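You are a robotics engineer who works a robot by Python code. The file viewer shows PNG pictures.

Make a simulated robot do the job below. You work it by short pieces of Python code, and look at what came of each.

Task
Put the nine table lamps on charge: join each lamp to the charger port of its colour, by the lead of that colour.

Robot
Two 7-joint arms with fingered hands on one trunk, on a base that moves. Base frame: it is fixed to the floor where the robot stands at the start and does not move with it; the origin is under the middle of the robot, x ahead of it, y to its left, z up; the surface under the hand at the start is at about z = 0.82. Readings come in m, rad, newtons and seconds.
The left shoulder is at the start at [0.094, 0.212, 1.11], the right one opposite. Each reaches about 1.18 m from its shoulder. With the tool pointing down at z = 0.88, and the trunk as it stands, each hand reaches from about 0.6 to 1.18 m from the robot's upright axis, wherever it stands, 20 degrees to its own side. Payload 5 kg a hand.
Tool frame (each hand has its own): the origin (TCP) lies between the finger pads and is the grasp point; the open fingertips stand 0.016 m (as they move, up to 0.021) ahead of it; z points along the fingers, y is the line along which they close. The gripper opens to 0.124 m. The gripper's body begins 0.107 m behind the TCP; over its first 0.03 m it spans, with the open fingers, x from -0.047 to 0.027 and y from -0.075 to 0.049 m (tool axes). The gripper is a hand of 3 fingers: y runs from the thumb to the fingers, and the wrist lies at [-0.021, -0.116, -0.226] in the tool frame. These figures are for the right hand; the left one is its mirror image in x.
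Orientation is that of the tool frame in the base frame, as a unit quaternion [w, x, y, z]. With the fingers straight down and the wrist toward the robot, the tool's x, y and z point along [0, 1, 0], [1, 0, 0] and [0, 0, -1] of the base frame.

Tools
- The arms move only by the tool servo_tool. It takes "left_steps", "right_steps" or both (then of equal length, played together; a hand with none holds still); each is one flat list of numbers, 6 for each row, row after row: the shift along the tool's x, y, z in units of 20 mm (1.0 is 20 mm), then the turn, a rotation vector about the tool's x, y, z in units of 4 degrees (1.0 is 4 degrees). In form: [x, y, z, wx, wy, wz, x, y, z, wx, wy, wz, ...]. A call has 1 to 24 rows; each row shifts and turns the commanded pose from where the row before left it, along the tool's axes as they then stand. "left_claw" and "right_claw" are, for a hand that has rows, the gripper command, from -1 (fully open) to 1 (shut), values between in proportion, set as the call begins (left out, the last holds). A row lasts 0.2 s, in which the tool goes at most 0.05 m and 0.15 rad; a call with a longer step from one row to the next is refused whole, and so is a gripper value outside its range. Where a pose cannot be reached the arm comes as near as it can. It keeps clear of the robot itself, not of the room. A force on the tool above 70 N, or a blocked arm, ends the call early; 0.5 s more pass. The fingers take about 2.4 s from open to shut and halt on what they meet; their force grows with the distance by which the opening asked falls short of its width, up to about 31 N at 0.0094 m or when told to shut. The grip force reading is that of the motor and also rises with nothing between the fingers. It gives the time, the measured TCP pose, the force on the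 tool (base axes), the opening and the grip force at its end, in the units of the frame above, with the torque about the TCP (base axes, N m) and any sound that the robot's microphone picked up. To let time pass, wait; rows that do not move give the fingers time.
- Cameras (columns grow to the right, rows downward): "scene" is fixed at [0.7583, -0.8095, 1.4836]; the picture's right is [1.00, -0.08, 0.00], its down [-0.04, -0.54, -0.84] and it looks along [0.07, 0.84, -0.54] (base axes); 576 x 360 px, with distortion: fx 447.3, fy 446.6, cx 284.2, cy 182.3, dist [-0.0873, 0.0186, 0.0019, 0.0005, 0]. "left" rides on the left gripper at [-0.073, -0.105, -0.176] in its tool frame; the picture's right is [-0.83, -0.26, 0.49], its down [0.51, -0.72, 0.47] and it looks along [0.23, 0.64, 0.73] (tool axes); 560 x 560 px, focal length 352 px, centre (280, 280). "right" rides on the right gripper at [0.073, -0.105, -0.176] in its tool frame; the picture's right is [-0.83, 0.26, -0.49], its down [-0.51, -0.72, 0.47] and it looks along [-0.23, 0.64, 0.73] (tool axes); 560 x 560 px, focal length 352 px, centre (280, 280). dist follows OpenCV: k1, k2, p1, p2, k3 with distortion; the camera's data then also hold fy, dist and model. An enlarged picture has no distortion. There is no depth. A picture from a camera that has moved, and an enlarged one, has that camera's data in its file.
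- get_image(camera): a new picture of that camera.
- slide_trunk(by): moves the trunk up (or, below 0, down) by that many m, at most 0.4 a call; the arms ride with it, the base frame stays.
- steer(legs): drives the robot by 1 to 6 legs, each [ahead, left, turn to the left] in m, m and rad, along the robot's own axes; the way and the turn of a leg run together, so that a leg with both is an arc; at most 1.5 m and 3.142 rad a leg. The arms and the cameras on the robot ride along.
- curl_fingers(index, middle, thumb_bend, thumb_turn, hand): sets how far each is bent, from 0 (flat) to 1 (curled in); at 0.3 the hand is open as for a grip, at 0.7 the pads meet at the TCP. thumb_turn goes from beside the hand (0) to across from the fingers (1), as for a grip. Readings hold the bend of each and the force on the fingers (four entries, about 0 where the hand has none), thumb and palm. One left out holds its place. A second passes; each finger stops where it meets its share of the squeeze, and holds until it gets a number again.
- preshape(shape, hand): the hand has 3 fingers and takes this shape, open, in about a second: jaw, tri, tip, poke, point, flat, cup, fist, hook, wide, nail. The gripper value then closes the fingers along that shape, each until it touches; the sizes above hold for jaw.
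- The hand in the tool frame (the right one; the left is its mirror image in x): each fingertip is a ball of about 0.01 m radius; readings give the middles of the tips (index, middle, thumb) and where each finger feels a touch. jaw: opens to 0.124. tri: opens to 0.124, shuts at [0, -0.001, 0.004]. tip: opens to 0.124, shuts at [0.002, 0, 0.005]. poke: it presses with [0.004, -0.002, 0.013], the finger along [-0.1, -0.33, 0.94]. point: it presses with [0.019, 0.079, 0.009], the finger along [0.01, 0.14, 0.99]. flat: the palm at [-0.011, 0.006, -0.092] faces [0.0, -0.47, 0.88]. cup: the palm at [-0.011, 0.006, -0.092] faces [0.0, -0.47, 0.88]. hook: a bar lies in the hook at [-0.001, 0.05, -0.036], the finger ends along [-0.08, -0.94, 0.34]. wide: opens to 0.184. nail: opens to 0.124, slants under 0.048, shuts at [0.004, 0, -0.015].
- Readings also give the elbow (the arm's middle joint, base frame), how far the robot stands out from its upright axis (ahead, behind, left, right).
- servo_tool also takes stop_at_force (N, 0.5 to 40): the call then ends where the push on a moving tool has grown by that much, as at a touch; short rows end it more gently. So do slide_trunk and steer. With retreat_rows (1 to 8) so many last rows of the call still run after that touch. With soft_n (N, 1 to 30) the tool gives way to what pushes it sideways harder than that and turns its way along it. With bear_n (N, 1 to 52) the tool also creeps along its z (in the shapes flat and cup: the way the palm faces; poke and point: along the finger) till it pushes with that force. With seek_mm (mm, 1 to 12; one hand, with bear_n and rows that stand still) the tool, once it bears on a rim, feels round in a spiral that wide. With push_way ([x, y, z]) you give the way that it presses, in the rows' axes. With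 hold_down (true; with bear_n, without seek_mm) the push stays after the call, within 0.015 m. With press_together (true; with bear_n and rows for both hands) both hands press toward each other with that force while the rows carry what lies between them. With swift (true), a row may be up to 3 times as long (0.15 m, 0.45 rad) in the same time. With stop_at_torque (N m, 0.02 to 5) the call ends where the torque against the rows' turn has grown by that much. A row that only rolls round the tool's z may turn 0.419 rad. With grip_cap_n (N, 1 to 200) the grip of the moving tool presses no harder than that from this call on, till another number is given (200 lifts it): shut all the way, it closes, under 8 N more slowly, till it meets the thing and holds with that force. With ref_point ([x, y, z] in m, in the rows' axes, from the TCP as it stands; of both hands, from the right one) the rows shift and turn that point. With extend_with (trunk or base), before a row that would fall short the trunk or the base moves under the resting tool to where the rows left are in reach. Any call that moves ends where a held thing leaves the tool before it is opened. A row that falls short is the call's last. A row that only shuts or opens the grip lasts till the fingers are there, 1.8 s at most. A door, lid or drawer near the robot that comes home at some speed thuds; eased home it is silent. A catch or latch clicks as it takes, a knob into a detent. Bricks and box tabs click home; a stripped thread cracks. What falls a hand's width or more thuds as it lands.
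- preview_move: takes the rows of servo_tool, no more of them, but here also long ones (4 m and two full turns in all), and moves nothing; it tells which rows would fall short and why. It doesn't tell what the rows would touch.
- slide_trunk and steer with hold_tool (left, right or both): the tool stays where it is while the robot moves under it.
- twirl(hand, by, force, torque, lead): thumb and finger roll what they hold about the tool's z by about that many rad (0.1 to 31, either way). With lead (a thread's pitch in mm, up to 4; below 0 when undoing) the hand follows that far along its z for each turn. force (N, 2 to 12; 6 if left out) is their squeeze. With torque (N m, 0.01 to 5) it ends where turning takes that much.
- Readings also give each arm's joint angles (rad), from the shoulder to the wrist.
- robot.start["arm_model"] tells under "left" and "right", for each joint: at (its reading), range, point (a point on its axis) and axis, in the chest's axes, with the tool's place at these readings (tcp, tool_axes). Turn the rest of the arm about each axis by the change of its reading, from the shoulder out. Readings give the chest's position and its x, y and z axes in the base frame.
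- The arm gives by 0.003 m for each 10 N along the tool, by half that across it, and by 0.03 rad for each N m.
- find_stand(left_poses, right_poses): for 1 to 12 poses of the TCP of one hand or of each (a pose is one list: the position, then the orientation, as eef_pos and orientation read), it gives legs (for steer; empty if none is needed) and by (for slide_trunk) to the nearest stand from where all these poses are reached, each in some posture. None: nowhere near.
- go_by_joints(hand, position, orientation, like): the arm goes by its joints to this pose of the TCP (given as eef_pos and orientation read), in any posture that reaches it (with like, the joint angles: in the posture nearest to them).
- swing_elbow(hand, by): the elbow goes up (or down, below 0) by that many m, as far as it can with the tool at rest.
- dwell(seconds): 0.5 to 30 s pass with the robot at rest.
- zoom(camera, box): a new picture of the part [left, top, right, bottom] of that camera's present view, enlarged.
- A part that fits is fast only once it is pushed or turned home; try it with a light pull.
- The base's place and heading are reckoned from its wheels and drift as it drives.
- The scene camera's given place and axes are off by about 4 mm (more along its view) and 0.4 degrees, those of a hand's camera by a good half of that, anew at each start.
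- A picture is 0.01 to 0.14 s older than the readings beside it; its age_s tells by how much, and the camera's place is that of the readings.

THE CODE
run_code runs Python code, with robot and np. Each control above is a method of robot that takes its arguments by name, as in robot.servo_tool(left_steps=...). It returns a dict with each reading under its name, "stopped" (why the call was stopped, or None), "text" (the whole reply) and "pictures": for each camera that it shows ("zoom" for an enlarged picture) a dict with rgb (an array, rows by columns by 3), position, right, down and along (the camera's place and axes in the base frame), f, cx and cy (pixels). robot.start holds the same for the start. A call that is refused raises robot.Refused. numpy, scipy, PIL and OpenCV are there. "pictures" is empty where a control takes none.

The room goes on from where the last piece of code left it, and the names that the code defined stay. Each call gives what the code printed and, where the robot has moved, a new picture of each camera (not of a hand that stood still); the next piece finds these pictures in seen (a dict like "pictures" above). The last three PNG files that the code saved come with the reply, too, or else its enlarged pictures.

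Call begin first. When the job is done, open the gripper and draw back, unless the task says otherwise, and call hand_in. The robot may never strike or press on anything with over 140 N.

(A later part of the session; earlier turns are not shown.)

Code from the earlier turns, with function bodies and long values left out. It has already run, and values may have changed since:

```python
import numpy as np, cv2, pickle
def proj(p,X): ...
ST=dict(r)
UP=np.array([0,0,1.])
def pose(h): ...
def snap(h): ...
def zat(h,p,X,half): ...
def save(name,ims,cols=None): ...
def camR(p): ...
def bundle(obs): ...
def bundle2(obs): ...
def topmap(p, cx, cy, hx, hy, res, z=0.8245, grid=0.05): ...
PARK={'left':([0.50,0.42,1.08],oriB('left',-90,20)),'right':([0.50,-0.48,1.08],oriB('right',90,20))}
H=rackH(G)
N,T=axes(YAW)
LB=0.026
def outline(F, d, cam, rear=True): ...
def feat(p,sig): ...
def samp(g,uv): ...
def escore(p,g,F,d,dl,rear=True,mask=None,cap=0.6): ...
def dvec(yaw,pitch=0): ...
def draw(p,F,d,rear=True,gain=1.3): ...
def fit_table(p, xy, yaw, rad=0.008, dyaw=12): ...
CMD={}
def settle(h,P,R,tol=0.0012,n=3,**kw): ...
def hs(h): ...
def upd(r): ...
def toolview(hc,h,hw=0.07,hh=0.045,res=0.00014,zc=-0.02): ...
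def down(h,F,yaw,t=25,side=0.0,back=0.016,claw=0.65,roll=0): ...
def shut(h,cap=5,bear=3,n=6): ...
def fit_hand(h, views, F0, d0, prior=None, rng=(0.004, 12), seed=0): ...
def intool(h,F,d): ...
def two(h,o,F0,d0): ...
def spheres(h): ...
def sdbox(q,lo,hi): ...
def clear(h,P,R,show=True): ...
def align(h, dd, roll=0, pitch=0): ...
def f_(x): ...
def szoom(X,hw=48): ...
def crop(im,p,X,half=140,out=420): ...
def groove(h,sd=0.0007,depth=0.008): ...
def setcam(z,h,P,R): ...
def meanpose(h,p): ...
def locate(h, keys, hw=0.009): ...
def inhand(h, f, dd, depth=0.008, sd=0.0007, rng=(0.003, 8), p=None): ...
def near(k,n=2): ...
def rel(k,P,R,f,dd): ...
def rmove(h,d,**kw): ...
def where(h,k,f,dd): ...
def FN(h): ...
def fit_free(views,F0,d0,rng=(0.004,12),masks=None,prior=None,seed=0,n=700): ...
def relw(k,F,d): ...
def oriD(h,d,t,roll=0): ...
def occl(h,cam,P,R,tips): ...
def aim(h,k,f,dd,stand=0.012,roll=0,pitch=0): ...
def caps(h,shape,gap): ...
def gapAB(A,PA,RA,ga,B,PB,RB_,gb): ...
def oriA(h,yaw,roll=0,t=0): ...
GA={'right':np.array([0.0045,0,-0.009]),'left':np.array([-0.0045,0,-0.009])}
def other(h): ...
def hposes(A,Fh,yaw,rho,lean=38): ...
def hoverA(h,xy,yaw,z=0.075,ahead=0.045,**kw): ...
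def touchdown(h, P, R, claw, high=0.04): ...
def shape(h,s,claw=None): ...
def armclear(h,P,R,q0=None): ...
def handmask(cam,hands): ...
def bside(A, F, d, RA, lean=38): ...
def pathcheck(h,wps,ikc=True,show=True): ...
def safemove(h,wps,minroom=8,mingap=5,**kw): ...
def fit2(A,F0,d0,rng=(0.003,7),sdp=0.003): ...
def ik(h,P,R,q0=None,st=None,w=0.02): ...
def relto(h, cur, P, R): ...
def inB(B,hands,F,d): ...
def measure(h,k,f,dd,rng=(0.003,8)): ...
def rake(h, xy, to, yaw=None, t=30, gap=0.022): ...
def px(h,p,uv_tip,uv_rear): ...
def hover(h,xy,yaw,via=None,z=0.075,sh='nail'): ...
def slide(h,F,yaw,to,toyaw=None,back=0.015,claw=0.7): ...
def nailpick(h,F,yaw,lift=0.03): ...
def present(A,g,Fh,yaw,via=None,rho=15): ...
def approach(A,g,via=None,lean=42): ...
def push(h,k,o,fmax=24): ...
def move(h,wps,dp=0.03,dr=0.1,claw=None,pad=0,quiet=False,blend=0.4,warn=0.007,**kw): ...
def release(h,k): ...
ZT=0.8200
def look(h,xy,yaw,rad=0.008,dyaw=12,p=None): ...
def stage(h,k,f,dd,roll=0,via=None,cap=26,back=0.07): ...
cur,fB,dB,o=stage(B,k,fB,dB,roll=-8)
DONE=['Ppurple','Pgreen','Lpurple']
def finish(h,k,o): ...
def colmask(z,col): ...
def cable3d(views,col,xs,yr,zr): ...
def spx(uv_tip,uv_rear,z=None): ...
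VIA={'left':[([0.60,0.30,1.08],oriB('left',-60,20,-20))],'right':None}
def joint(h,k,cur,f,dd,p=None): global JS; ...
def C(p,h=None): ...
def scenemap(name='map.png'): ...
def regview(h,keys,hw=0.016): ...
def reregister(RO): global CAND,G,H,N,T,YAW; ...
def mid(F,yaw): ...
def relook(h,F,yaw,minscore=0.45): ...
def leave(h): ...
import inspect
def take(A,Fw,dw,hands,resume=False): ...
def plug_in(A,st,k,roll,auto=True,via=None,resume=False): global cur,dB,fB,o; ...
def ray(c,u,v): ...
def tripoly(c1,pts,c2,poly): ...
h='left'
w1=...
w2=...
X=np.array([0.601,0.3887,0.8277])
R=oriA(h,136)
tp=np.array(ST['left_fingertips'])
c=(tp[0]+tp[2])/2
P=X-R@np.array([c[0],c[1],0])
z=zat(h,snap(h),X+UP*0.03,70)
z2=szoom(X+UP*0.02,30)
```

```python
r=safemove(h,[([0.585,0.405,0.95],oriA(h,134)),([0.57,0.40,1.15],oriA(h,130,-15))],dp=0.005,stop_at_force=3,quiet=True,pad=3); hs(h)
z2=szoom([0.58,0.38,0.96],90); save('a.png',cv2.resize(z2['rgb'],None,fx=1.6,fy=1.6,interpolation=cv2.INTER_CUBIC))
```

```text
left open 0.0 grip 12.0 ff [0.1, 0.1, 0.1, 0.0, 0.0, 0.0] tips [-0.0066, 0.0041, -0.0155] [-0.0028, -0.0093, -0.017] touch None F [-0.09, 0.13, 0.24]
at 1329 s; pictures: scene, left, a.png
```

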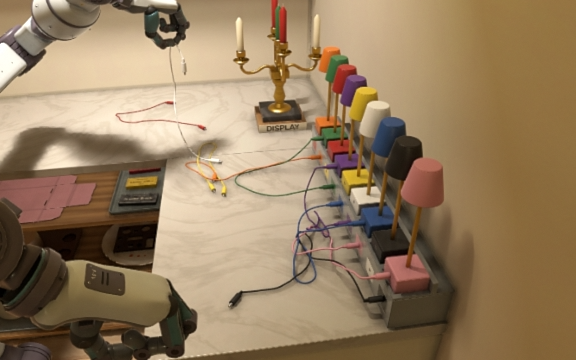

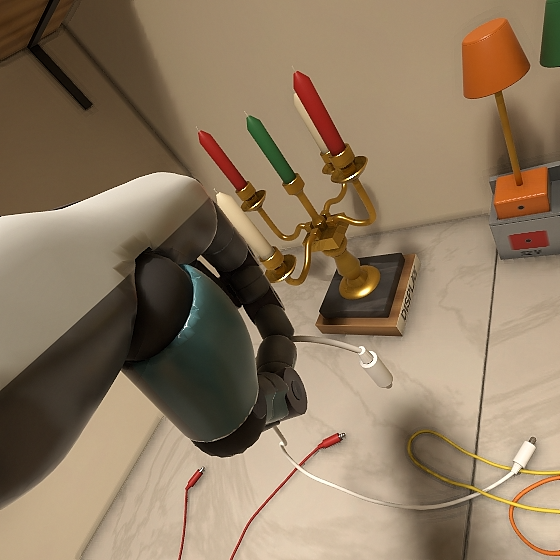

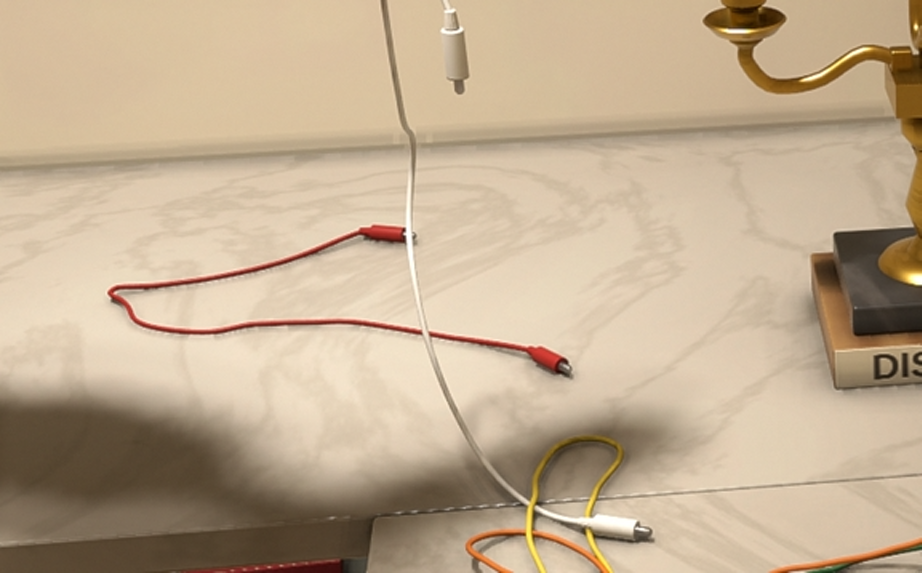

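```python
r=safemove(h,[([0.59,0.385,1.22],oriA(h,128,-25)),([0.60,0.375,1.34],oriA(h,125,-35))],dp=0.004,stop_at_force=3,quiet=True,pad=3); hs(h); print(ST['left_joint angles'])
z2=szoom([0.62,0.33,0.90],70); save('a.png',cv2.resize(z2['rgb'],None,fx=1.6,fy=1.6,interpolation=cv2.INTER_CUBIC))
```

```text
left open 0.0 grip 12.1 ff [0.0, 0.0, 0.0, 0.0, 0.0, 0.0] tips [-0.0066, 0.0041, -0.0155] [-0.0028, -0.0093, -0.017] touch None F [0.12, -0.22, -0.54]
[2.208, 1.361, -0.653, 2.101, -2.33, 1.819, -2.313]
at 1342 s; pictures: scene, left, a.png
```

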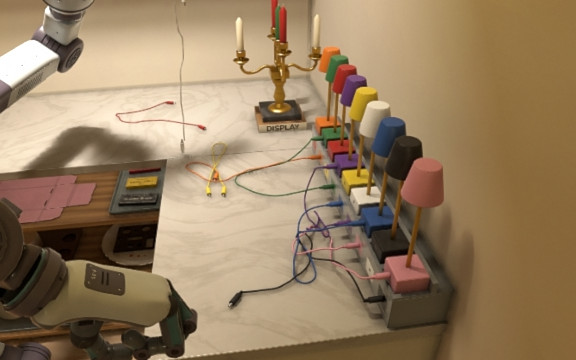

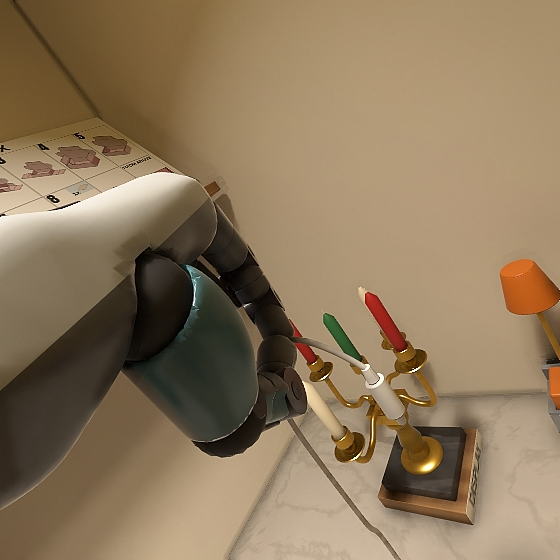

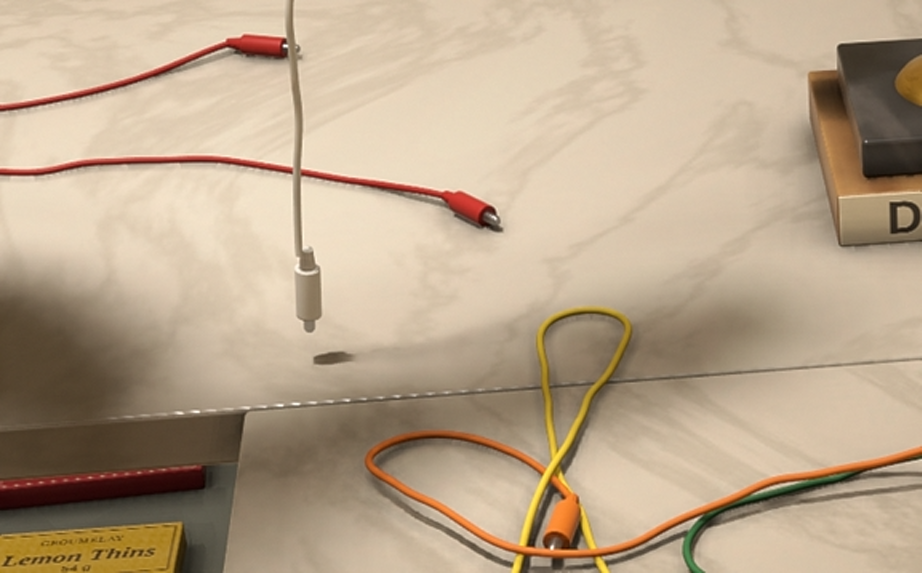

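```python
carry=[([0.60,0.375,1.39],oriA(h,125,-40)),([0.66,0.10,1.39],oriA(h,110,-42)),([0.64,-0.16,1.38],oriA(h,95,-42)),([0.63,-0.165,1.33],oriA(h,95,-40))]
lay=[([0.625,-0.10,1.26],oriA(h,97,-35)),([0.615,0.03,1.13],oriA(h,100,-25)),([0.665,0.085,1.04],oriA(h,105,-15)),([0.735,0.04,0.96],oriA(h,105,-5)),([0.755,-0.035,0.915],oriA(h,105,0)),([0.74,0.02,0.835],oriA(h,105,0))]
pathcheck(h,carry); pathcheck(h,carry+lay)
r=safemove(h,carry,dp=0.014,dr=0.05,quiet=True,pad=8); hs(h); print(ST['left_joint angles'],ST['left_elbow'])
```

```text
path left room (154, 'dip', 'cand') other hand (209, 'K0', 'K0') forearm-cand 0.269 ik miss 0.000 [ 2.73  0.57 -1.27  2.2  -2.23  1.88 -1.68]
path left room (23, 'dip', 'table') other hand (209, 'K0', 'K0') forearm-cand 0.225 ik miss 0.000 [ 2.15  0.93 -1.63  2.08 -2.28  1.42 -1.66]
left open 0.0 grip 11.9 ff [0.0, 0.1, 0.0, 0.0, 0.0, 0.0] tips [-0.0066, 0.0041, -0.0155] [-0.0028, -0.0093, -0.017] touch None F [-0.08, -0.06, -0.25]
[2.656, 0.548, -1.203, 2.196, -2.272, 1.927, -1.721] [0.4691, 0.2555, 1.3148]
at 1358 s; pictures: scene, left
```

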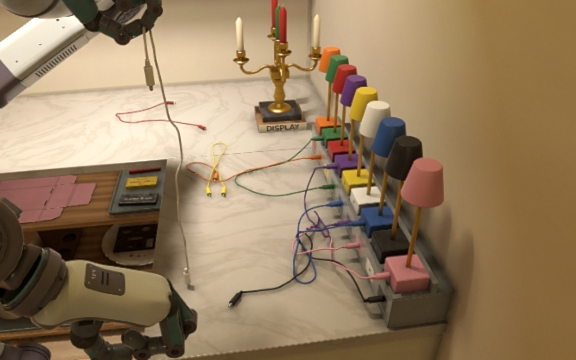

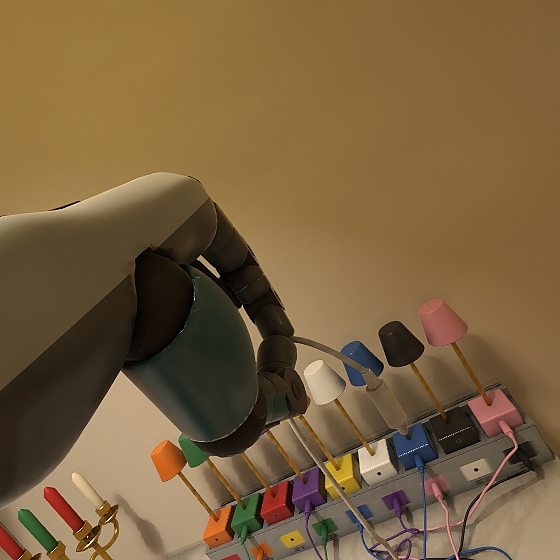

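```python
r=safemove(h,lay,dp=0.01,dr=0.05,quiet=True,pad=2); hs(h); print(ST['left_joint angles'])
z2=szoom([0.68,-0.04,0.83],72); save('a.png',cv2.resize(z2['rgb'],None,fx=1.6,fy=1.6,interpolation=cv2.INTER_CUBIC))
```

```text
left open 0.0 grip 11.9 ff [0.0, 0.0, 0.1, 0.0, 0.1, 0.1] tips [-0.0066, 0.0041, -0.0155] [-0.0028, -0.0093, -0.017] touch None F [0.08, -0.22, -0.23]
[2.061, 0.93, -1.531, 2.073, -2.3, 1.461, -1.693]
at 1379 s; pictures: scene, left, a.png
```

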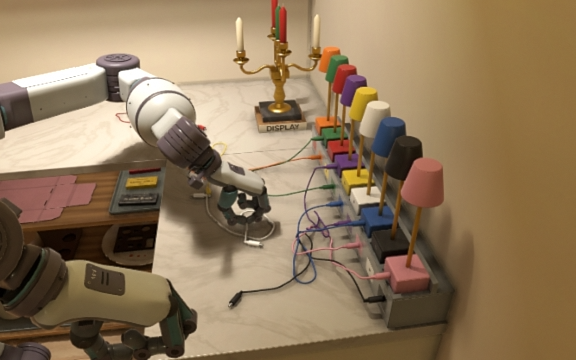

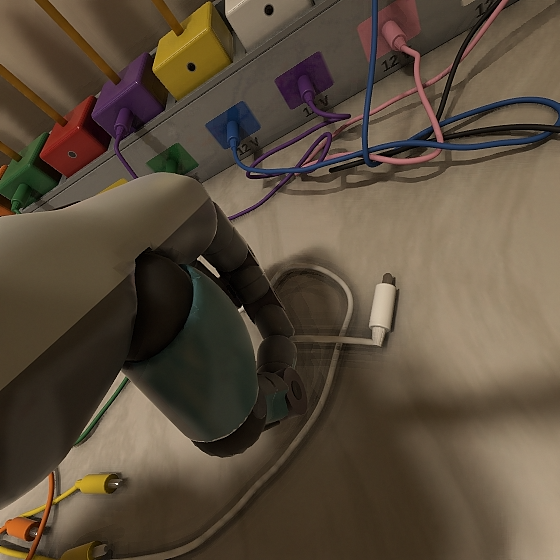

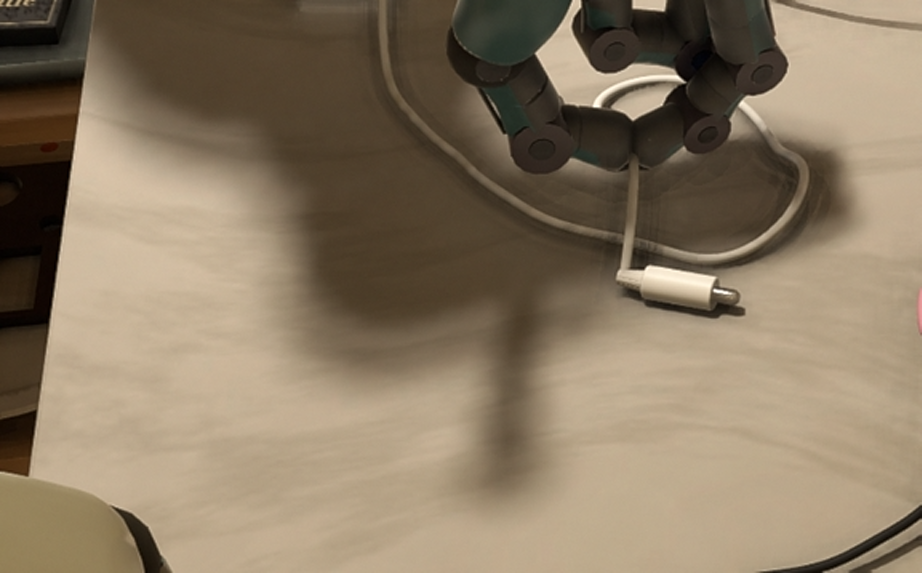

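```python
r=rmove(h,[0.0,0.03,-0.006],dp=0.005,quiet=True,pad=1)
upd(robot.servo_tool(left_steps=[0]*6*3,left_claw=0.6))
r=rmove(h,UP*0.07,dp=0.01,quiet=True,pad=1)
safemove(h,[PARK['left']],quiet=True); scenemap()
```

```text
at 1386 s; pictures: scene, left, map.png
```

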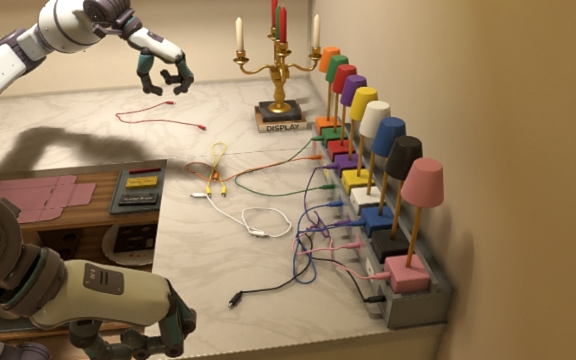

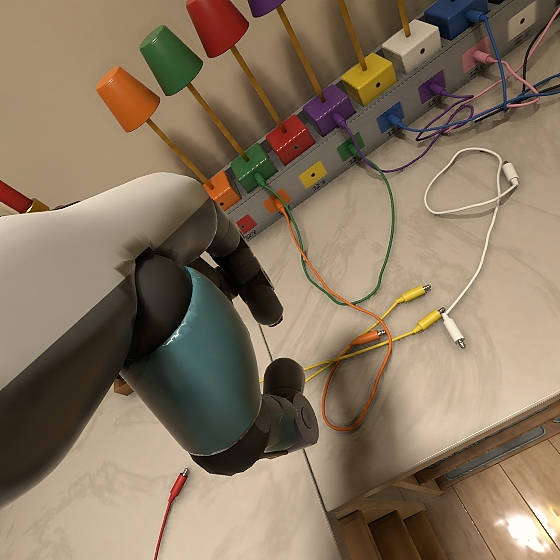

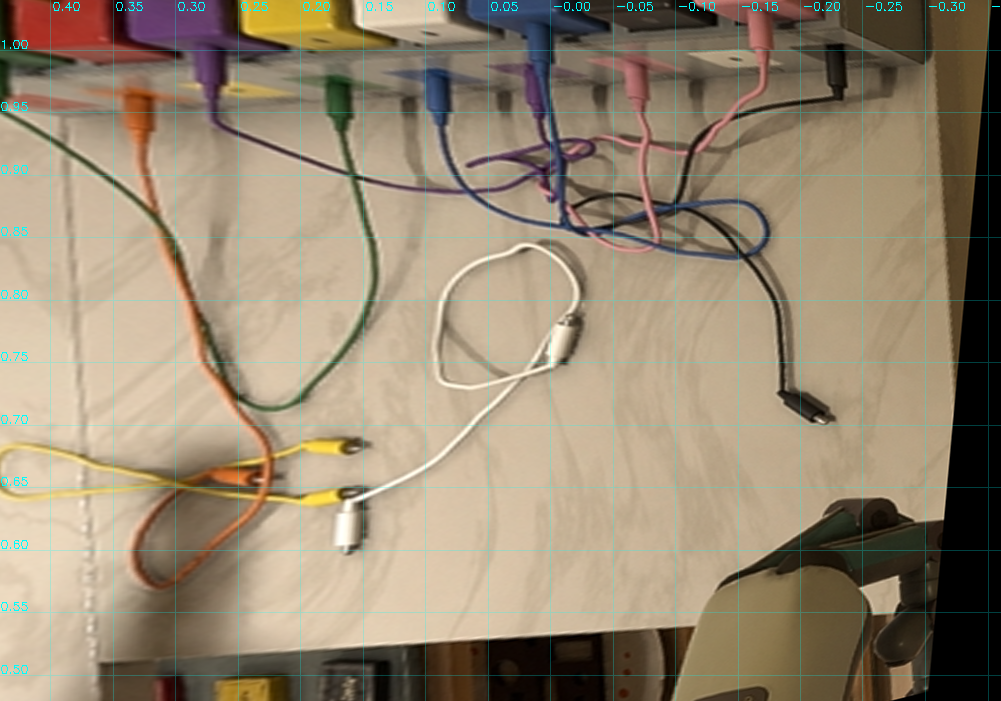

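```python
h='left'; xy,yaw=(0.618,0.162),180
hover(h,xy,yaw,sh='tip'); F,yaw,s,im=look(h,xy,yaw,rad=0.008,dyaw=15); save('c.png',im)
pathcheck(h,[([0.615,0.162,0.84],oriA(h,180)),([0.64,-0.10,0.84],oriA(h,230))])
```

```text
q [2.513, 1.047, -1.934, 2.246, -1.749, 2.005, -0.449]
plug front [0.6044 0.1595 0.8259] yaw 175.5 score 0.87
path left room (28, 'dip', 'table') other hand (189, 'B2', 'I1') forearm-cand 0.229 ik miss 0.000 [ 2.42  0.4  -1.99  1.7  -1.06  1.8   0.5 ]
at 1394 s; pictures: scene, left, c.png
```

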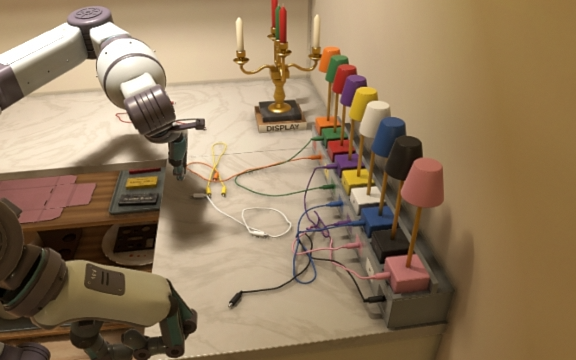

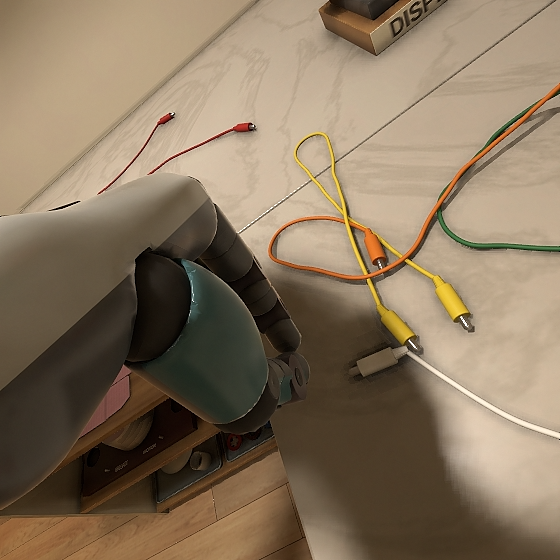

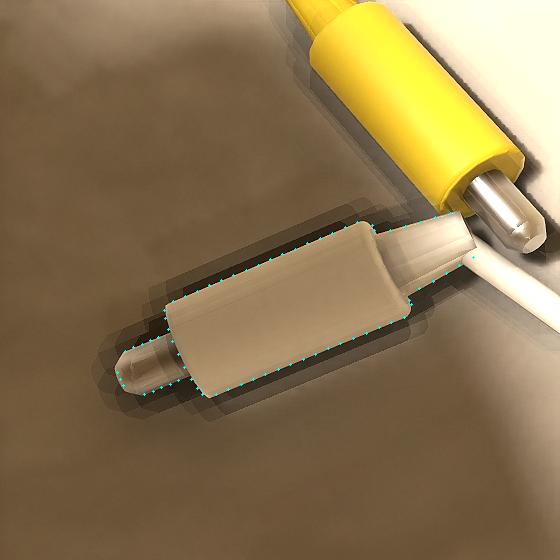

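```python
def put(h,g,xy,yaw,via=None):
    R=oriA(h,yaw); Fw=np.r_[np.array(xy)+dvec(yaw)[:2]*LB/2,0]; P=Fw-R@g[0]; P[2]=ZT-0.0045
    safemove(h,(via or [])+[(P+UP*0.025,R)],dp=0.014,dr=0.08,quiet=True,pad=1,minroom=3)
    r=move(h,[(P+UP*0.008,R)],dp=0.006,quiet=True,pad=1); r=move(h,[(P+UP*0.001,R)],dp=0.002,stop_at_force=2,quiet=True); hs(h)
    upd(robot.servo_tool(**{h+'_steps':[0]*6*3,h+'_claw':0.62})); CMD[h]=pose(h)
    rmove(h,UP*0.05,dp=0.01,quiet=True)
hover(h,mid(F,yaw),yaw,sh='nail'); F,yaw,s,im=look(h,mid(F,yaw),yaw,rad=0.004,dyaw=6)
g=nailpick(h,F,yaw,lift=0.025)
put(h,g,(0.635,-0.10),235)
safemove(h,[([0.62,0.05,1.02],oriA(h,160)),PARK['left']],quiet=True); scenemap()
```

```text
q [2.587, 1.049, -2.016, 2.276, -1.778, 1.95, -0.504]
plug front [0.6049 0.1602 0.8259] yaw 175.5 score 0.87
down: off plan [0.  1.9 0.7] touch [[-0.0099, 0.0151, -0.0035], None, None]
None [0.6061 0.1611 0.8141]
left open 0.0065 grip 5.2 ff [5.2, 0.0, 0.0, 0.1, 3.8, 0.1] tips [-0.0061, 0.0107, -0.0145] [-0.003, -0.0154, -0.018] touch [[-0.0072, 0.0064, -0.0103], None, [-0.0036, -0.0071, -0.0142]] F [-0.04, 0.44, 2.77]
left open 0.0046 grip 11.9 ff [9.4, 0.0, 0.0, 0.0, 9.2, 0.1] tips [-0.006, 0.0113, -0.0144] [-0.002, -0.014, -0.0171] touch [[-0.0036, 0.0041, -0.0113], None, [-0.0032, -0.0075, -0.0138]] F [0.7, 1.0, -0.5]
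left open 0.0041 grip 12.4 ff [10.9, 0.0, 0.1, 0.0, 10.9, 0.1] tips [-0.006, 0.0113, -0.0144] [-0.002, -0.014, -0.0171] touch [[-0.0038, 0.0035, -0.0095], None, [-0.0041, -0.0073, -0.0126]] F [0.4, -1.2, 0.3]
at 1426 s; pictures: scene, left, map.png
```

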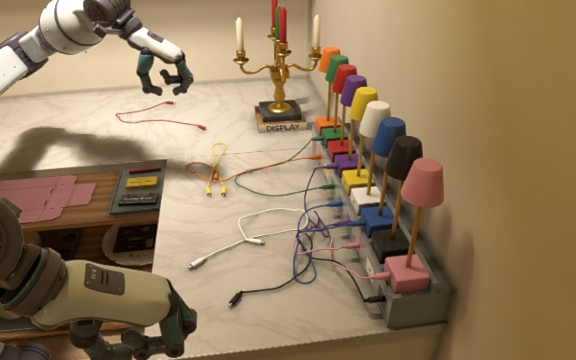

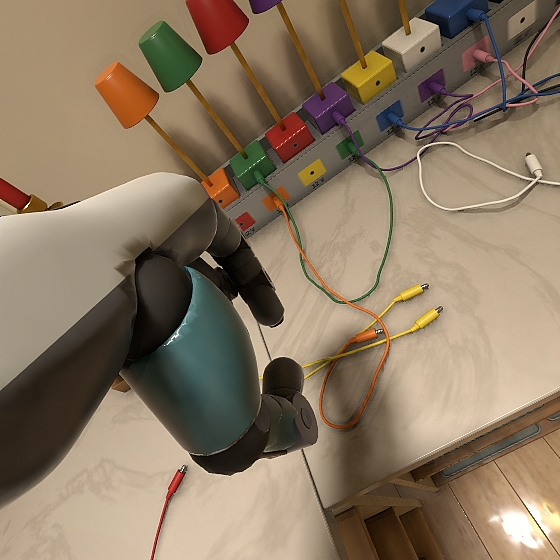

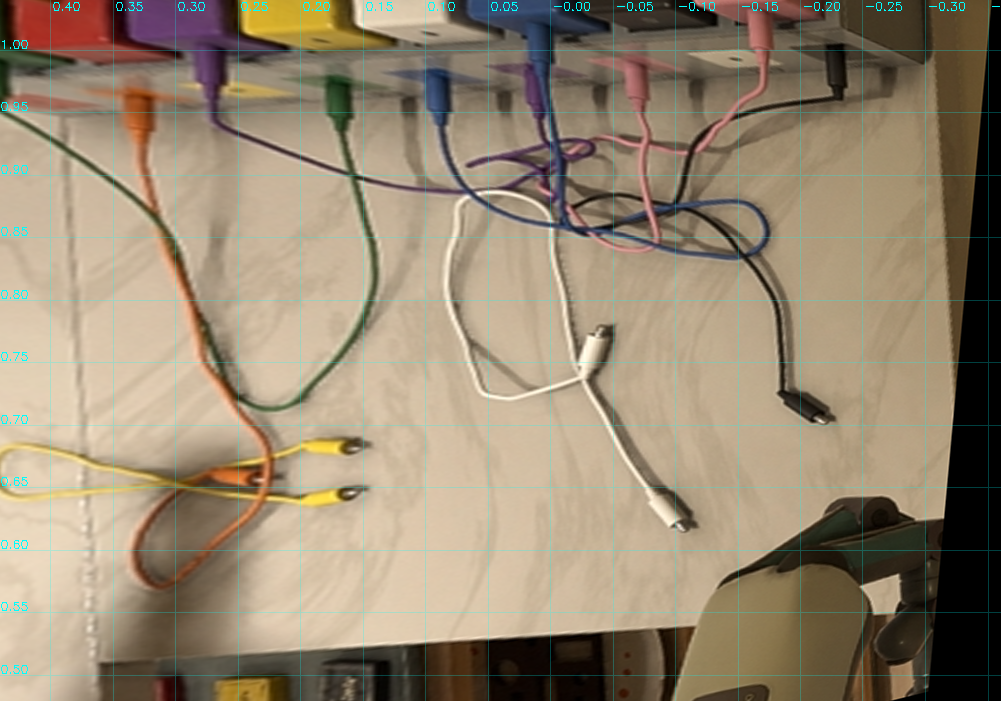

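```python
A,B='right','left'
safemove(A,[([0.80,-0.27,0.96],oriA(A,-90))],quiet=True,pad=3)
X=np.array([0.91,-0.18,0.86])
p=snap(A); cur=meanpose(A,p); pc=setcam(p,A,*cur); z=setcam(zat(A,pc,X,100),A,*cur); z2=szoom(X,48)
save('a.png',[z['rgb']]); save('b.png',z2['rgb'])
```

```text
at 1429 s; pictures: scene, right, a.png, b.png
```

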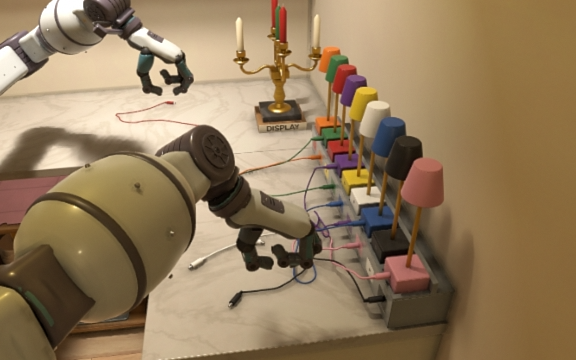

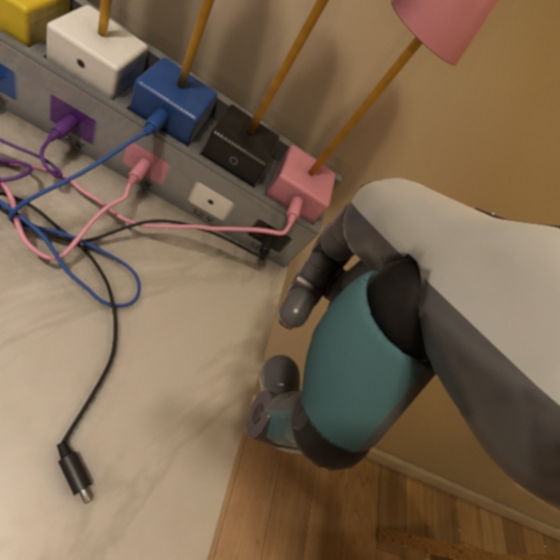

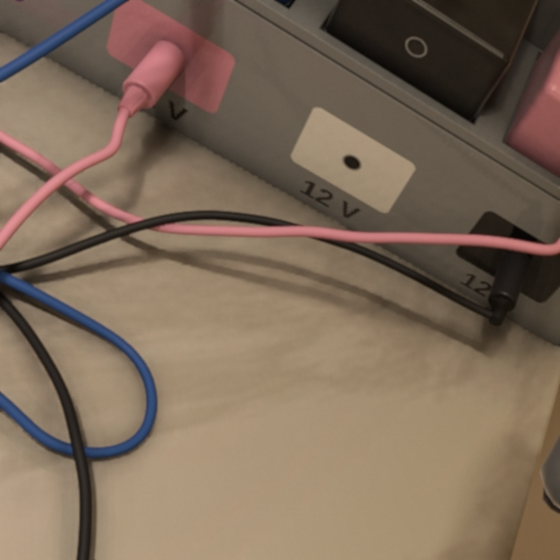

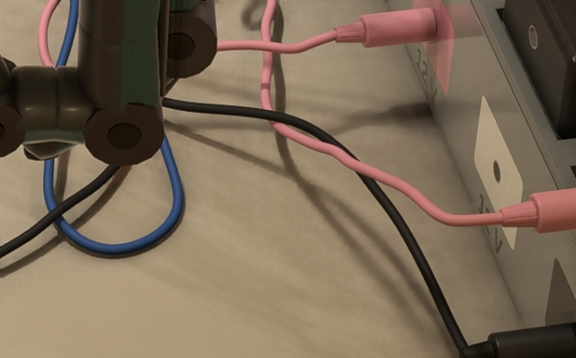

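```python
def tripoly(c1,pts,c2,poly,zmax=0.11):
    poly=np.array(poly,float); pl=np.vstack([a+np.linspace(0,1,60)[:,None]*(b-a) for a,b in zip(poly[:-1],poly[1:])]); out=[]
    for u,v in pts:
        o_,d=ray(c1,u,v); zs=np.arange(ZT-0.005,ZT+zmax,0.0002); X=o_+((zs-o_[2])/d[2])[:,None]*d
        uv=proj(c2,X); D=np.linalg.norm(uv[:,None]-pl[None],axis=2).min(1); out.append(np.r_[X[D.argmin()],D.min()])
    return np.array(out)
pk=tripoly(z,[(100,206),(160,227),(230,231),(300,231),(370,238),(450,240),(530,246)],z2,[(268,60),(267,105),(280,129),(310,143),(335,151),(360,169),(400,185),(425,205),(450,218),(503,217)]); print(pk)
bk=tripoly(z,[(60,254),(140,226),(210,214),(280,223),(360,250),(440,288)],z2,[(165,104),(220,108),(280,116),(310,130),(345,155),(380,198),(410,240),(440,300),(462,345)]); print(bk)
print(H['Pwhite'])
P,R=aim('left','Pwhite',fB,dB,0.0,-10); ch,rh,nh=caps('left','tip',0.012)
for nm,cc in (('pink',pk),('black',bk)):
    D=np.linalg.norm((P+ch@R.T)[:,None]-cc[None,:,:3],axis=2)-rh[:,None]; i,j=np.unravel_index(D.argmin(),D.shape); print(nm,D.min(),nh[i],cc[j])
```

```text
[[ 0.9164 -0.1141  0.8354  0.222 ]
 [ 0.924  -0.1334  0.8328  0.0935]
 [ 0.9251 -0.1559  0.8504  0.1342]
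 [ 0.9015 -0.1789  0.8974  0.0918]
 [ 0.8972 -0.1979  0.9164  0.0384]
 [ 0.9463 -0.2226  0.885   0.1288]
 [ 0.9461 -0.2462  0.904   0.2293]]
[[ 0.8928 -0.1142  0.8322  0.29  ]
 [ 0.9133 -0.1299  0.8414  0.2416]
 [ 0.9396 -0.1445  0.835   4.3277]
 [ 0.9329 -0.1691  0.8594  4.9218]
 [ 0.9381 -0.1977  0.864   0.006 ]
 [ 0.9474 -0.2304  0.8594  0.2708]]
[ 0.9822 -0.1786  0.8545]
pink 0.0003917095235948364 T1 [ 0.9463 -0.2226  0.885   0.1288]
black 0.0016073541257601073 T0 [ 0.9381 -0.1977  0.864   0.006 ]
at 1429 s; pictures: none, as the robot has not moved
```

```python
def plugclear(h,P,R,op=0.012,skip=()):
    ch,rh,nh=caps(h,'tip',op); best=(9,)
    for k_ in DONE:
        if k_ in skip: continue
        seg=H[k_]-np.linspace(0,0.04,9)[:,None]*N
        D=np.linalg.norm((P+ch@R.T)[:,None]-seg[None],axis=2)-rh[:,None]-0.006; i,j=np.unravel_index(D.argmin(),D.shape)
        best=min(best,(round(D.min(),4),nh[i],k_))
    return best
for roll in (-20,-10,0,10):
    P,R=aim('left','Pwhite',fB,dB,0.0,roll)
    print(roll,[plugclear('left',P+d_,R,op) for d_,op in ((-N*0.009+0*UP,0.012),(N*0.009,0.012),(N*0.009,0.026),(-N*0.02+UP*0.025,0.012),(-N*0.02+UP*0.05,0.012),(N*-0.003+UP*0.028,0.026))])
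```

```text
-20 [(np.float64(0.0284), 'I1', 'Ppink'), (np.float64(0.0231), 'I1', 'Ppink'), (np.float64(0.019), 'I1', 'Ppink'), (np.float64(0.0377), 'I1', 'Lblue'), (np.float64(0.0358), 'I1', 'Lblue'), (np.float64(0.0228), 'I1', 'Lblue')]
-10 [(np.float64(0.0294), 'T1', 'Lpink'), (np.float64(0.019), 'T2', 'Lpink'), (np.float64(0.016), 'T1', 'Lpink'), (np.float64(0.0363), 'T1', 'Lpink'), (np.float64(0.0378), 'I0', 'Lblue'), (np.float64(0.024), 'T1', 'Lpink')]
0 [(np.float64(0.0226), 'T2', 'Lpink'), (np.float64(0.0087), 'T2', 'Lpink'), (np.float64(0.0065), 'T2', 'Lpink'), (np.float64(0.031), 'T1', 'Lpink'), (np.float64(0.0347), 'T0', 'Lpink'), (np.float64(0.0169), 'T1', 'Lpink')]
10 [(np.float64(0.0188), 'T2', 'Lpink'), (np.float64(0.0023), 'T2', 'Lpink'), (np.float64(0.001), 'T2', 'Lpink'), (np.float64(0.0267), 'T1', 'Lpink'), (np.float64(0.0302), 'T1', 'Lpink'), (np.float64(0.0105), 'T1', 'Lpink')]
at 1429 s; pictures: none, as the robot has not moved
```

```python
src=inspect.getsource(stage).replace("cap=26,back=0.07):","cap=26,back=0.07):\n    steep=STEEP[0]").replace("    safemove(h,wps,dp=0.022","    if steep: Pm[2]=0.98; wps=(via or [])+[(Pm,R),(P-N*0.012+UP*0.06,R)]\n    safemove(h,wps,dp=0.022").replace("    r=move(h,[(P,R)],dp=0.008,pad=4","    if steep: safemove(h,[(P-N*0.003+UP*0.003,R)],dp=0.005,stop_at_force=4,quiet=True,minroom=5)\n    r=move(h,[(P,R)],dp=0.008,pad=4")
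STEEP=[False]; exec(src,globals()); STAGE_SRC=src; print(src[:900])
xy,yaw=(0.762,-0.036),-27
hover(A,xy,yaw,via=[([0.76,-0.16,0.98],oriA(A,-60))]); F,yaw,s,im=look(A,xy,yaw,dyaw=15); save('c.png',im)
```

```text
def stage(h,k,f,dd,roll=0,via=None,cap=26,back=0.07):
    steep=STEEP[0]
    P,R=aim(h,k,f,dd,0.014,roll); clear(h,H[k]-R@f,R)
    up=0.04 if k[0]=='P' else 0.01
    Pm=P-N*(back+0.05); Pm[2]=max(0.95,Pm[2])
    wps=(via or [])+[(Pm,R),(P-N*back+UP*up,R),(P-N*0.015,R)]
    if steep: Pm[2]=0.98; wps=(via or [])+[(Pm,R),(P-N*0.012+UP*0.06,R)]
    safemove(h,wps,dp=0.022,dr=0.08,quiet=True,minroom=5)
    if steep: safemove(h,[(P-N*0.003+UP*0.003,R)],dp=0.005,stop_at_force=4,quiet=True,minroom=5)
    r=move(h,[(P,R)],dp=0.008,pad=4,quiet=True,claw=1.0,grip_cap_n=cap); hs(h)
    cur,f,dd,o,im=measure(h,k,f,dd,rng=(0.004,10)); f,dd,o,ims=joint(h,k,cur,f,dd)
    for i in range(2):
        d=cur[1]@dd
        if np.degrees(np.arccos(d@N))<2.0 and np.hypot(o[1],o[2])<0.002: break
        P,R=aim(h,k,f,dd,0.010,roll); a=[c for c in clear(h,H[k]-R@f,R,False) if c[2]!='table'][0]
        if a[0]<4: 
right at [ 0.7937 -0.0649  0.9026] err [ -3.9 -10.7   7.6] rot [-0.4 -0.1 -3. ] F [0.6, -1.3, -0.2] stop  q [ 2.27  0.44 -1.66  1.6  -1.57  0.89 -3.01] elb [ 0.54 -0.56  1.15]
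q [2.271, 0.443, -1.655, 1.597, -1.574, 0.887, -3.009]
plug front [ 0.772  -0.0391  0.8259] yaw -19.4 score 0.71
at 1432 s; pictures: scene, right, c.png
```

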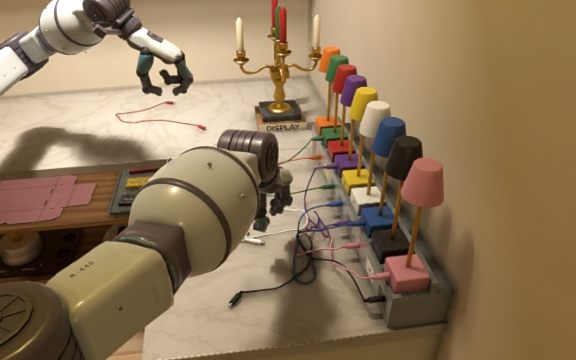

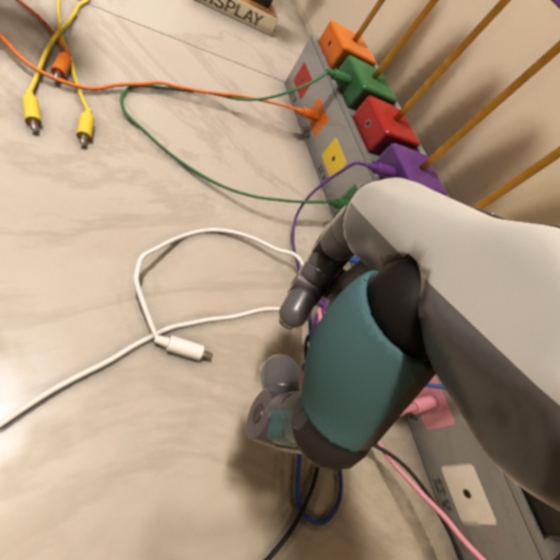

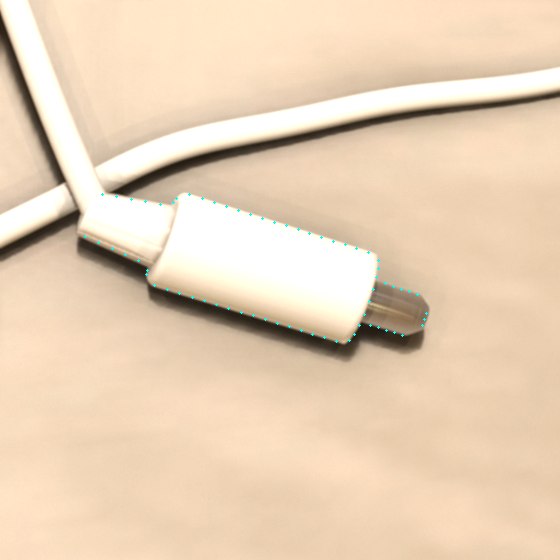

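```python
c_=np.r_[mid(F,yaw),F[2]]
safemove(A,[(np.r_[c_[:2],ZT+0.08],oriA(A,-42))],quiet=True,pad=1); print(ST['right_joint angles'])
slide(A,c_+dvec(-42)*0.013,-42,(0.752,-0.07),-75,back=0.013)
xy,yaw=(0.752,-0.07),-75
hover(A,xy,yaw); F,yaw,s,im=look(A,xy,yaw,rad=0.01,dyaw=20); save('c.png',im)
```

```text
right at [ 0.7586 -0.0373  0.9064] err [-1.2 -2.6  6.4] rot [ 0.1 -0.  -1.9] F [-0.5, -0.6, 1.3] stop  q [ 2.33  0.42 -1.71  1.74 -1.82  0.92 -2.5 ] elb [ 0.54 -0.55  1.17]
[2.325, 0.422, -1.707, 1.738, -1.824, 0.918, -2.505]
down: off plan [-2.3  1.3 -1.8] touch [[0.0065, 0.021, 0.0167], None, None]
None [ 0.7586 -0.0344  0.8362]
right open 0.0036 grip 4.1 ff [3.7, 0.1, 0.0, 0.0, 3.7, 0.0] tips [0.0026, 0.0121, 0.0063] [-0.0005, -0.0133, 0.0041] touch [[0.0011, 0.0051, 0.0092], None, [0.0025, -0.0066, 0.0094]] F [0.05, -0.26, 1.73]
right open 0.0021 grip 4.4 ff [4.3, 0.0, 0.1, 0.1, 2.3, 0.1] tips [0.0045, 0.0077, 0.0047] [0.0009, -0.0082, 0.0032] touch [[0.0018, 0.0027, 0.0082], None, [0.0026, -0.0029, 0.0092]] F [-0.4, 0.9, 3.6]
q [2.304, 0.49, -1.712, 1.866, -2.101, 1.201, -1.892]
plug front [ 0.7591 -0.082   0.8259] yaw -61.8 score 0.66
at 1452 s; pictures: scene, right, c.png
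```

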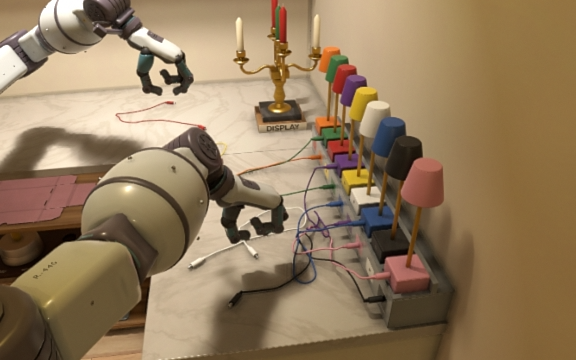

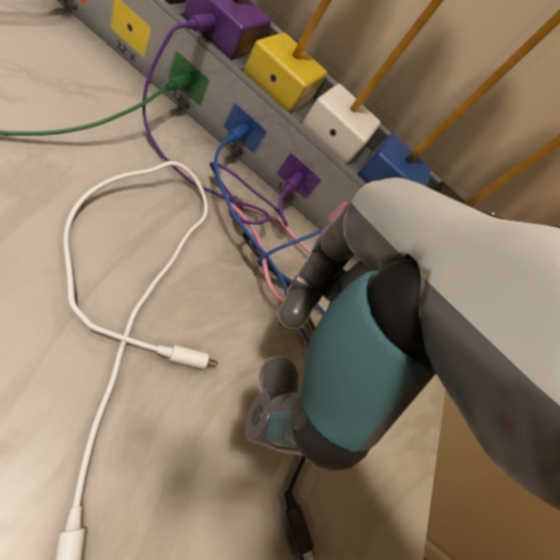

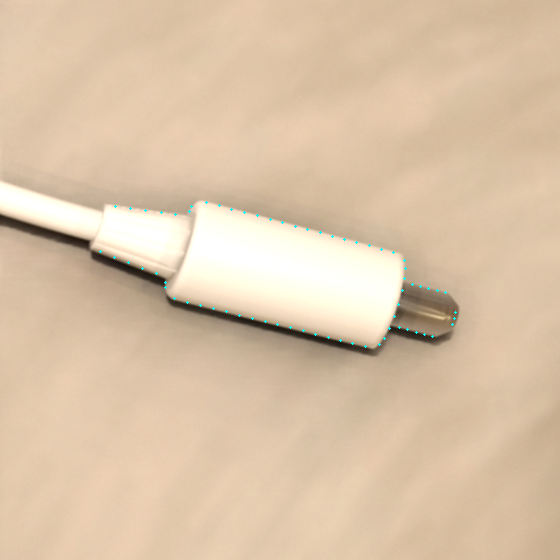

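```python
F,yaw=relook(A,F,yaw)
g=nailpick(A,F,yaw); present(A,g,[0.76,-0.16,0.93],-55)
st=approach(A,g,via=VIA[B]); inB(B,st[2],st[0],st[1])
```

```text
q [2.29, 0.517, -1.7, 1.82, -2.014, 1.054, -2.18]
plug front [ 0.7588 -0.0826  0.8259] yaw -61.8 score 0.69
down: off plan [ 0.5  1.6 -0.2] touch [[0.0103, 0.0151, -0.0046], None, None]
None [ 0.7576 -0.0806  0.8151]
right open 0.0066 grip 4.5 ff [4.9, 0.0, 0.0, 0.0, 3.6, 0.1] tips [0.0061, 0.0121, -0.0148] [0.0028, -0.0146, -0.0165] touch [[0.0068, 0.0053, -0.0113], None, [0.0024, -0.0068, -0.0143]] F [0.45, -0.78, 3.13]
right open 0.0047 grip 12.1 ff [9.6, 0.1, 0.0, 0.0, 9.2, 0.0] tips [0.0071, 0.0103, -0.0137] [0.003, -0.0142, -0.017] touch [[0.0046, 0.0029, -0.012], None, [0.0044, -0.0066, -0.0145]] F [0.9, 0.5, 0.5]
right open 0.004 grip 12.4 ff [9.5, 0.0, 0.1, 0.1, 9.3, 0.0] tips [0.0071, 0.0103, -0.0137] [0.0041, -0.0143, -0.0155] touch [[0.0051, 0.0034, -0.0122], None, [0.0047, -0.0066, -0.0128]] F [0.2, -0.1, 0.7]
two-view fit 1.07 shift in A axes [ 1.4 -1.1 -0.7] dir [-0.999  0.048 -0.017]
two-view fit 1.20 shift in A axes [ 1.  -0.3 -0.7] dir [-0.997  0.062 -0.038]
for B: back 20.6 across 0.6 outward 0.0
at 1476 s; pictures: scene, right, left, c.png, a.png
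```

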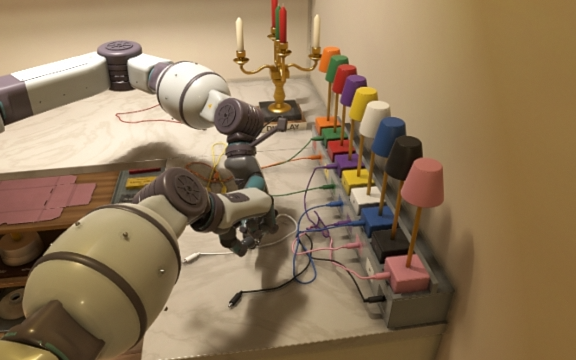

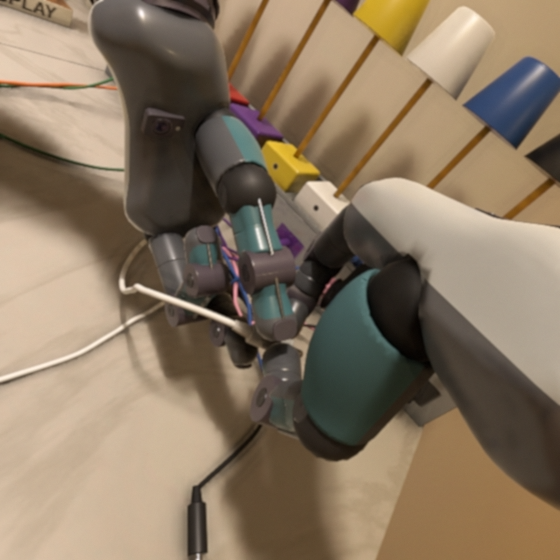

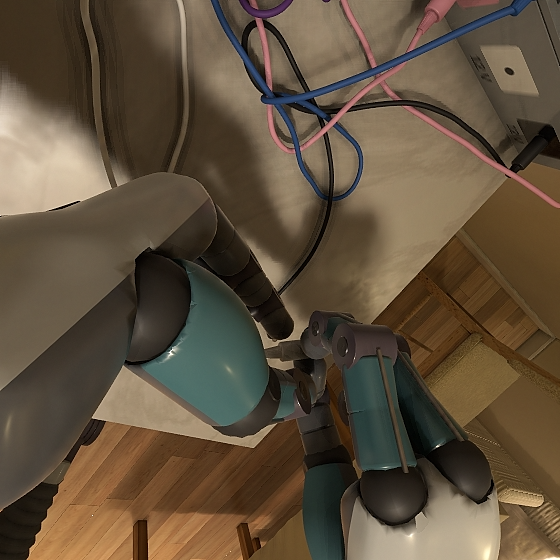

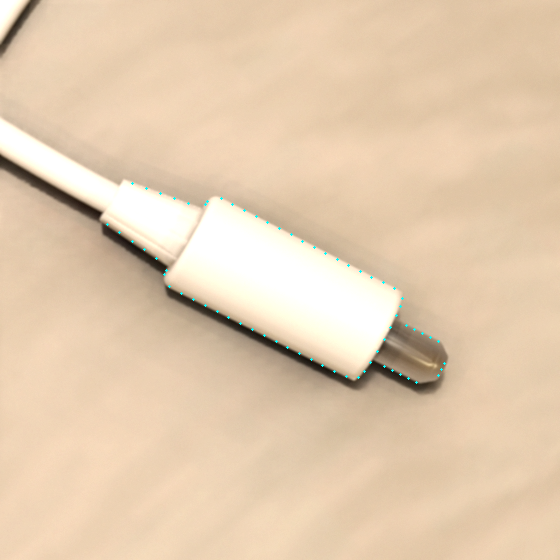

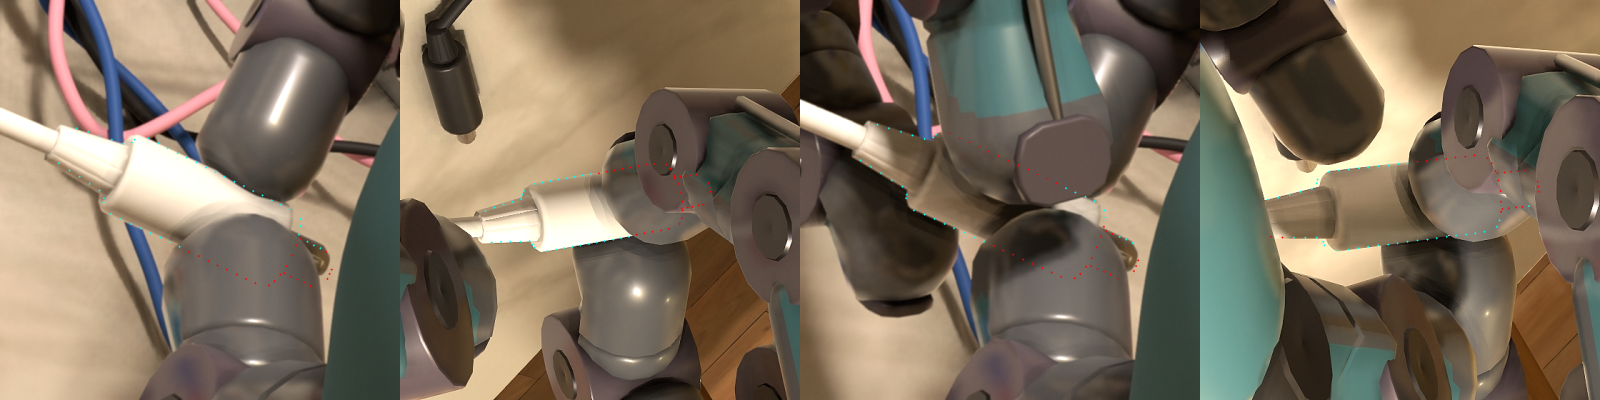

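```python
k='Pwhite'; STEEP[0]=True
plug_in(A,st,k,-15,auto=False); STEEP[0]=False; print(JS)
save('b.png',szoom(H[k]-N*0.04,48)['rgb'])
```

```text
for B: back 20.6 across 0.6 outward 0.0
left open 0.01 grip 5.9 ff [4.5, 0.0, 0.1, 0.0, 4.3, 0.0] tips [-0.003, 0.0135, 0.0048] [0.0004, -0.0142, 0.0032] touch [[-0.0038, 0.0062, 0.0054], None, [-0.0015, -0.0048, 0.0028]] F [-0.05, 0.07, -0.04]
left open 0.0102 grip 14.0 ff [11.8, 0.0, 0.0, 0.0, 11.5, 0.1] tips [-0.003, 0.0135, 0.0048] [0.0002, -0.0132, 0.003] touch [[-0.0021, 0.0073, 0.0041], None, [-0.0021, -0.0044, 0.002]] F [0.1, -0.2, 0.2]
fit 0.52 in tool: front [-0.017  -0.0024  0.0162] dir [-0.7764 -0.1447  0.6133] lean 38.3 side -8.3 back 20.0 off [-0.1  0.4 -0. ]
clear [(16, 'thk', 'rack'), (22, 'thk', 'base'), (23, 'dip', 'rack'), (29, 'dip', 'base')] [(28, 'mpip', 'table')]
left open 0.006 grip 26.0 ff [24.1, 0.1, 0.1, 0.1, 23.9, 0.0] tips [-0.0047, 0.0116, 0.0047] [0.0043, -0.0116, 0.0023] touch [[-0.0026, 0.0062, 0.0045], None, [0.0013, -0.0046, 0.0027]] F [-0.09, -0.01, -0.15]
sockets ['Lwhite', 'Pwhite', 'Lblack'] shift [-0.4  0.8 -0.6] res 0.3
fit 0.52 in tool: front [-0.0138 -0.0074  0.0163] dir [-0.6838 -0.3564  0.6367] lean 43.0 side -20.9 back 20.1 off [ 0.1 -0.3 -0. ]
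pin tip (in,left,up) mm [-15.4  -8.2  -0.4] yaw -13.1 pitch -0.8
joint fit 0.88, scene points 29 moved in tool [0.2 0.3 0.6] pin tip (in,left,up) mm [-15.2  -8.   -1.2] yaw -13.1 pitch -1.6
sockets ['Lwhite', 'Pwhite', 'Lblack'] shift [-0.2  0.1 -0.3] res 0.3
fit 0.52 in tool: front [-0.0141 -0.0082  0.0156] dir [-0.6972 -0.3933  0.5993] lean 40.7 side -23.2 back 20.1 off [ 0.2 -0.3  0. ]
pin tip (in,left,up) mm [-11.3  -2.    2.2] yaw -2.1 pitch 3.4
joint fit 0.85, scene points 28 moved in tool [0.4 0.7 1.5] pin tip (in,left,up) mm [-10.9  -1.5   0.6] yaw -2.1 pitch 2.9
sockets ['Lwhite', 'Pwhite', 'Lblack'] shift [ 0.2  0.1 -0.8] res 0.2
fit 0.53 in tool: front [-0.0126 -0.0064  0.0181] dir [-0.6269 -0.3056  0.7166] lean 48.8 side -17.8 back 20.2 off [ 0.3 -0.2  0.2]
pin tip (in,left,up) mm [-10.7   1.5  -3.2] yaw 2.8 pitch -8.6
joint fit 0.73, scene points 23 moved in tool [-0.7 -1.1 -2.1] pin tip (in,left,up) mm [-11.    0.8  -0.7] yaw 2.6 pitch -7.4
q [2.402, 0.023, -2.066, 1.096, -1.682, 1.662, 0.194]
waiting for a look
(np.float64(0.7317339664927416), np.float64(23.0), np.float64(0.0024669210208987293))
at 1499 s; pictures: scene, right, left, a.png, b.png
```

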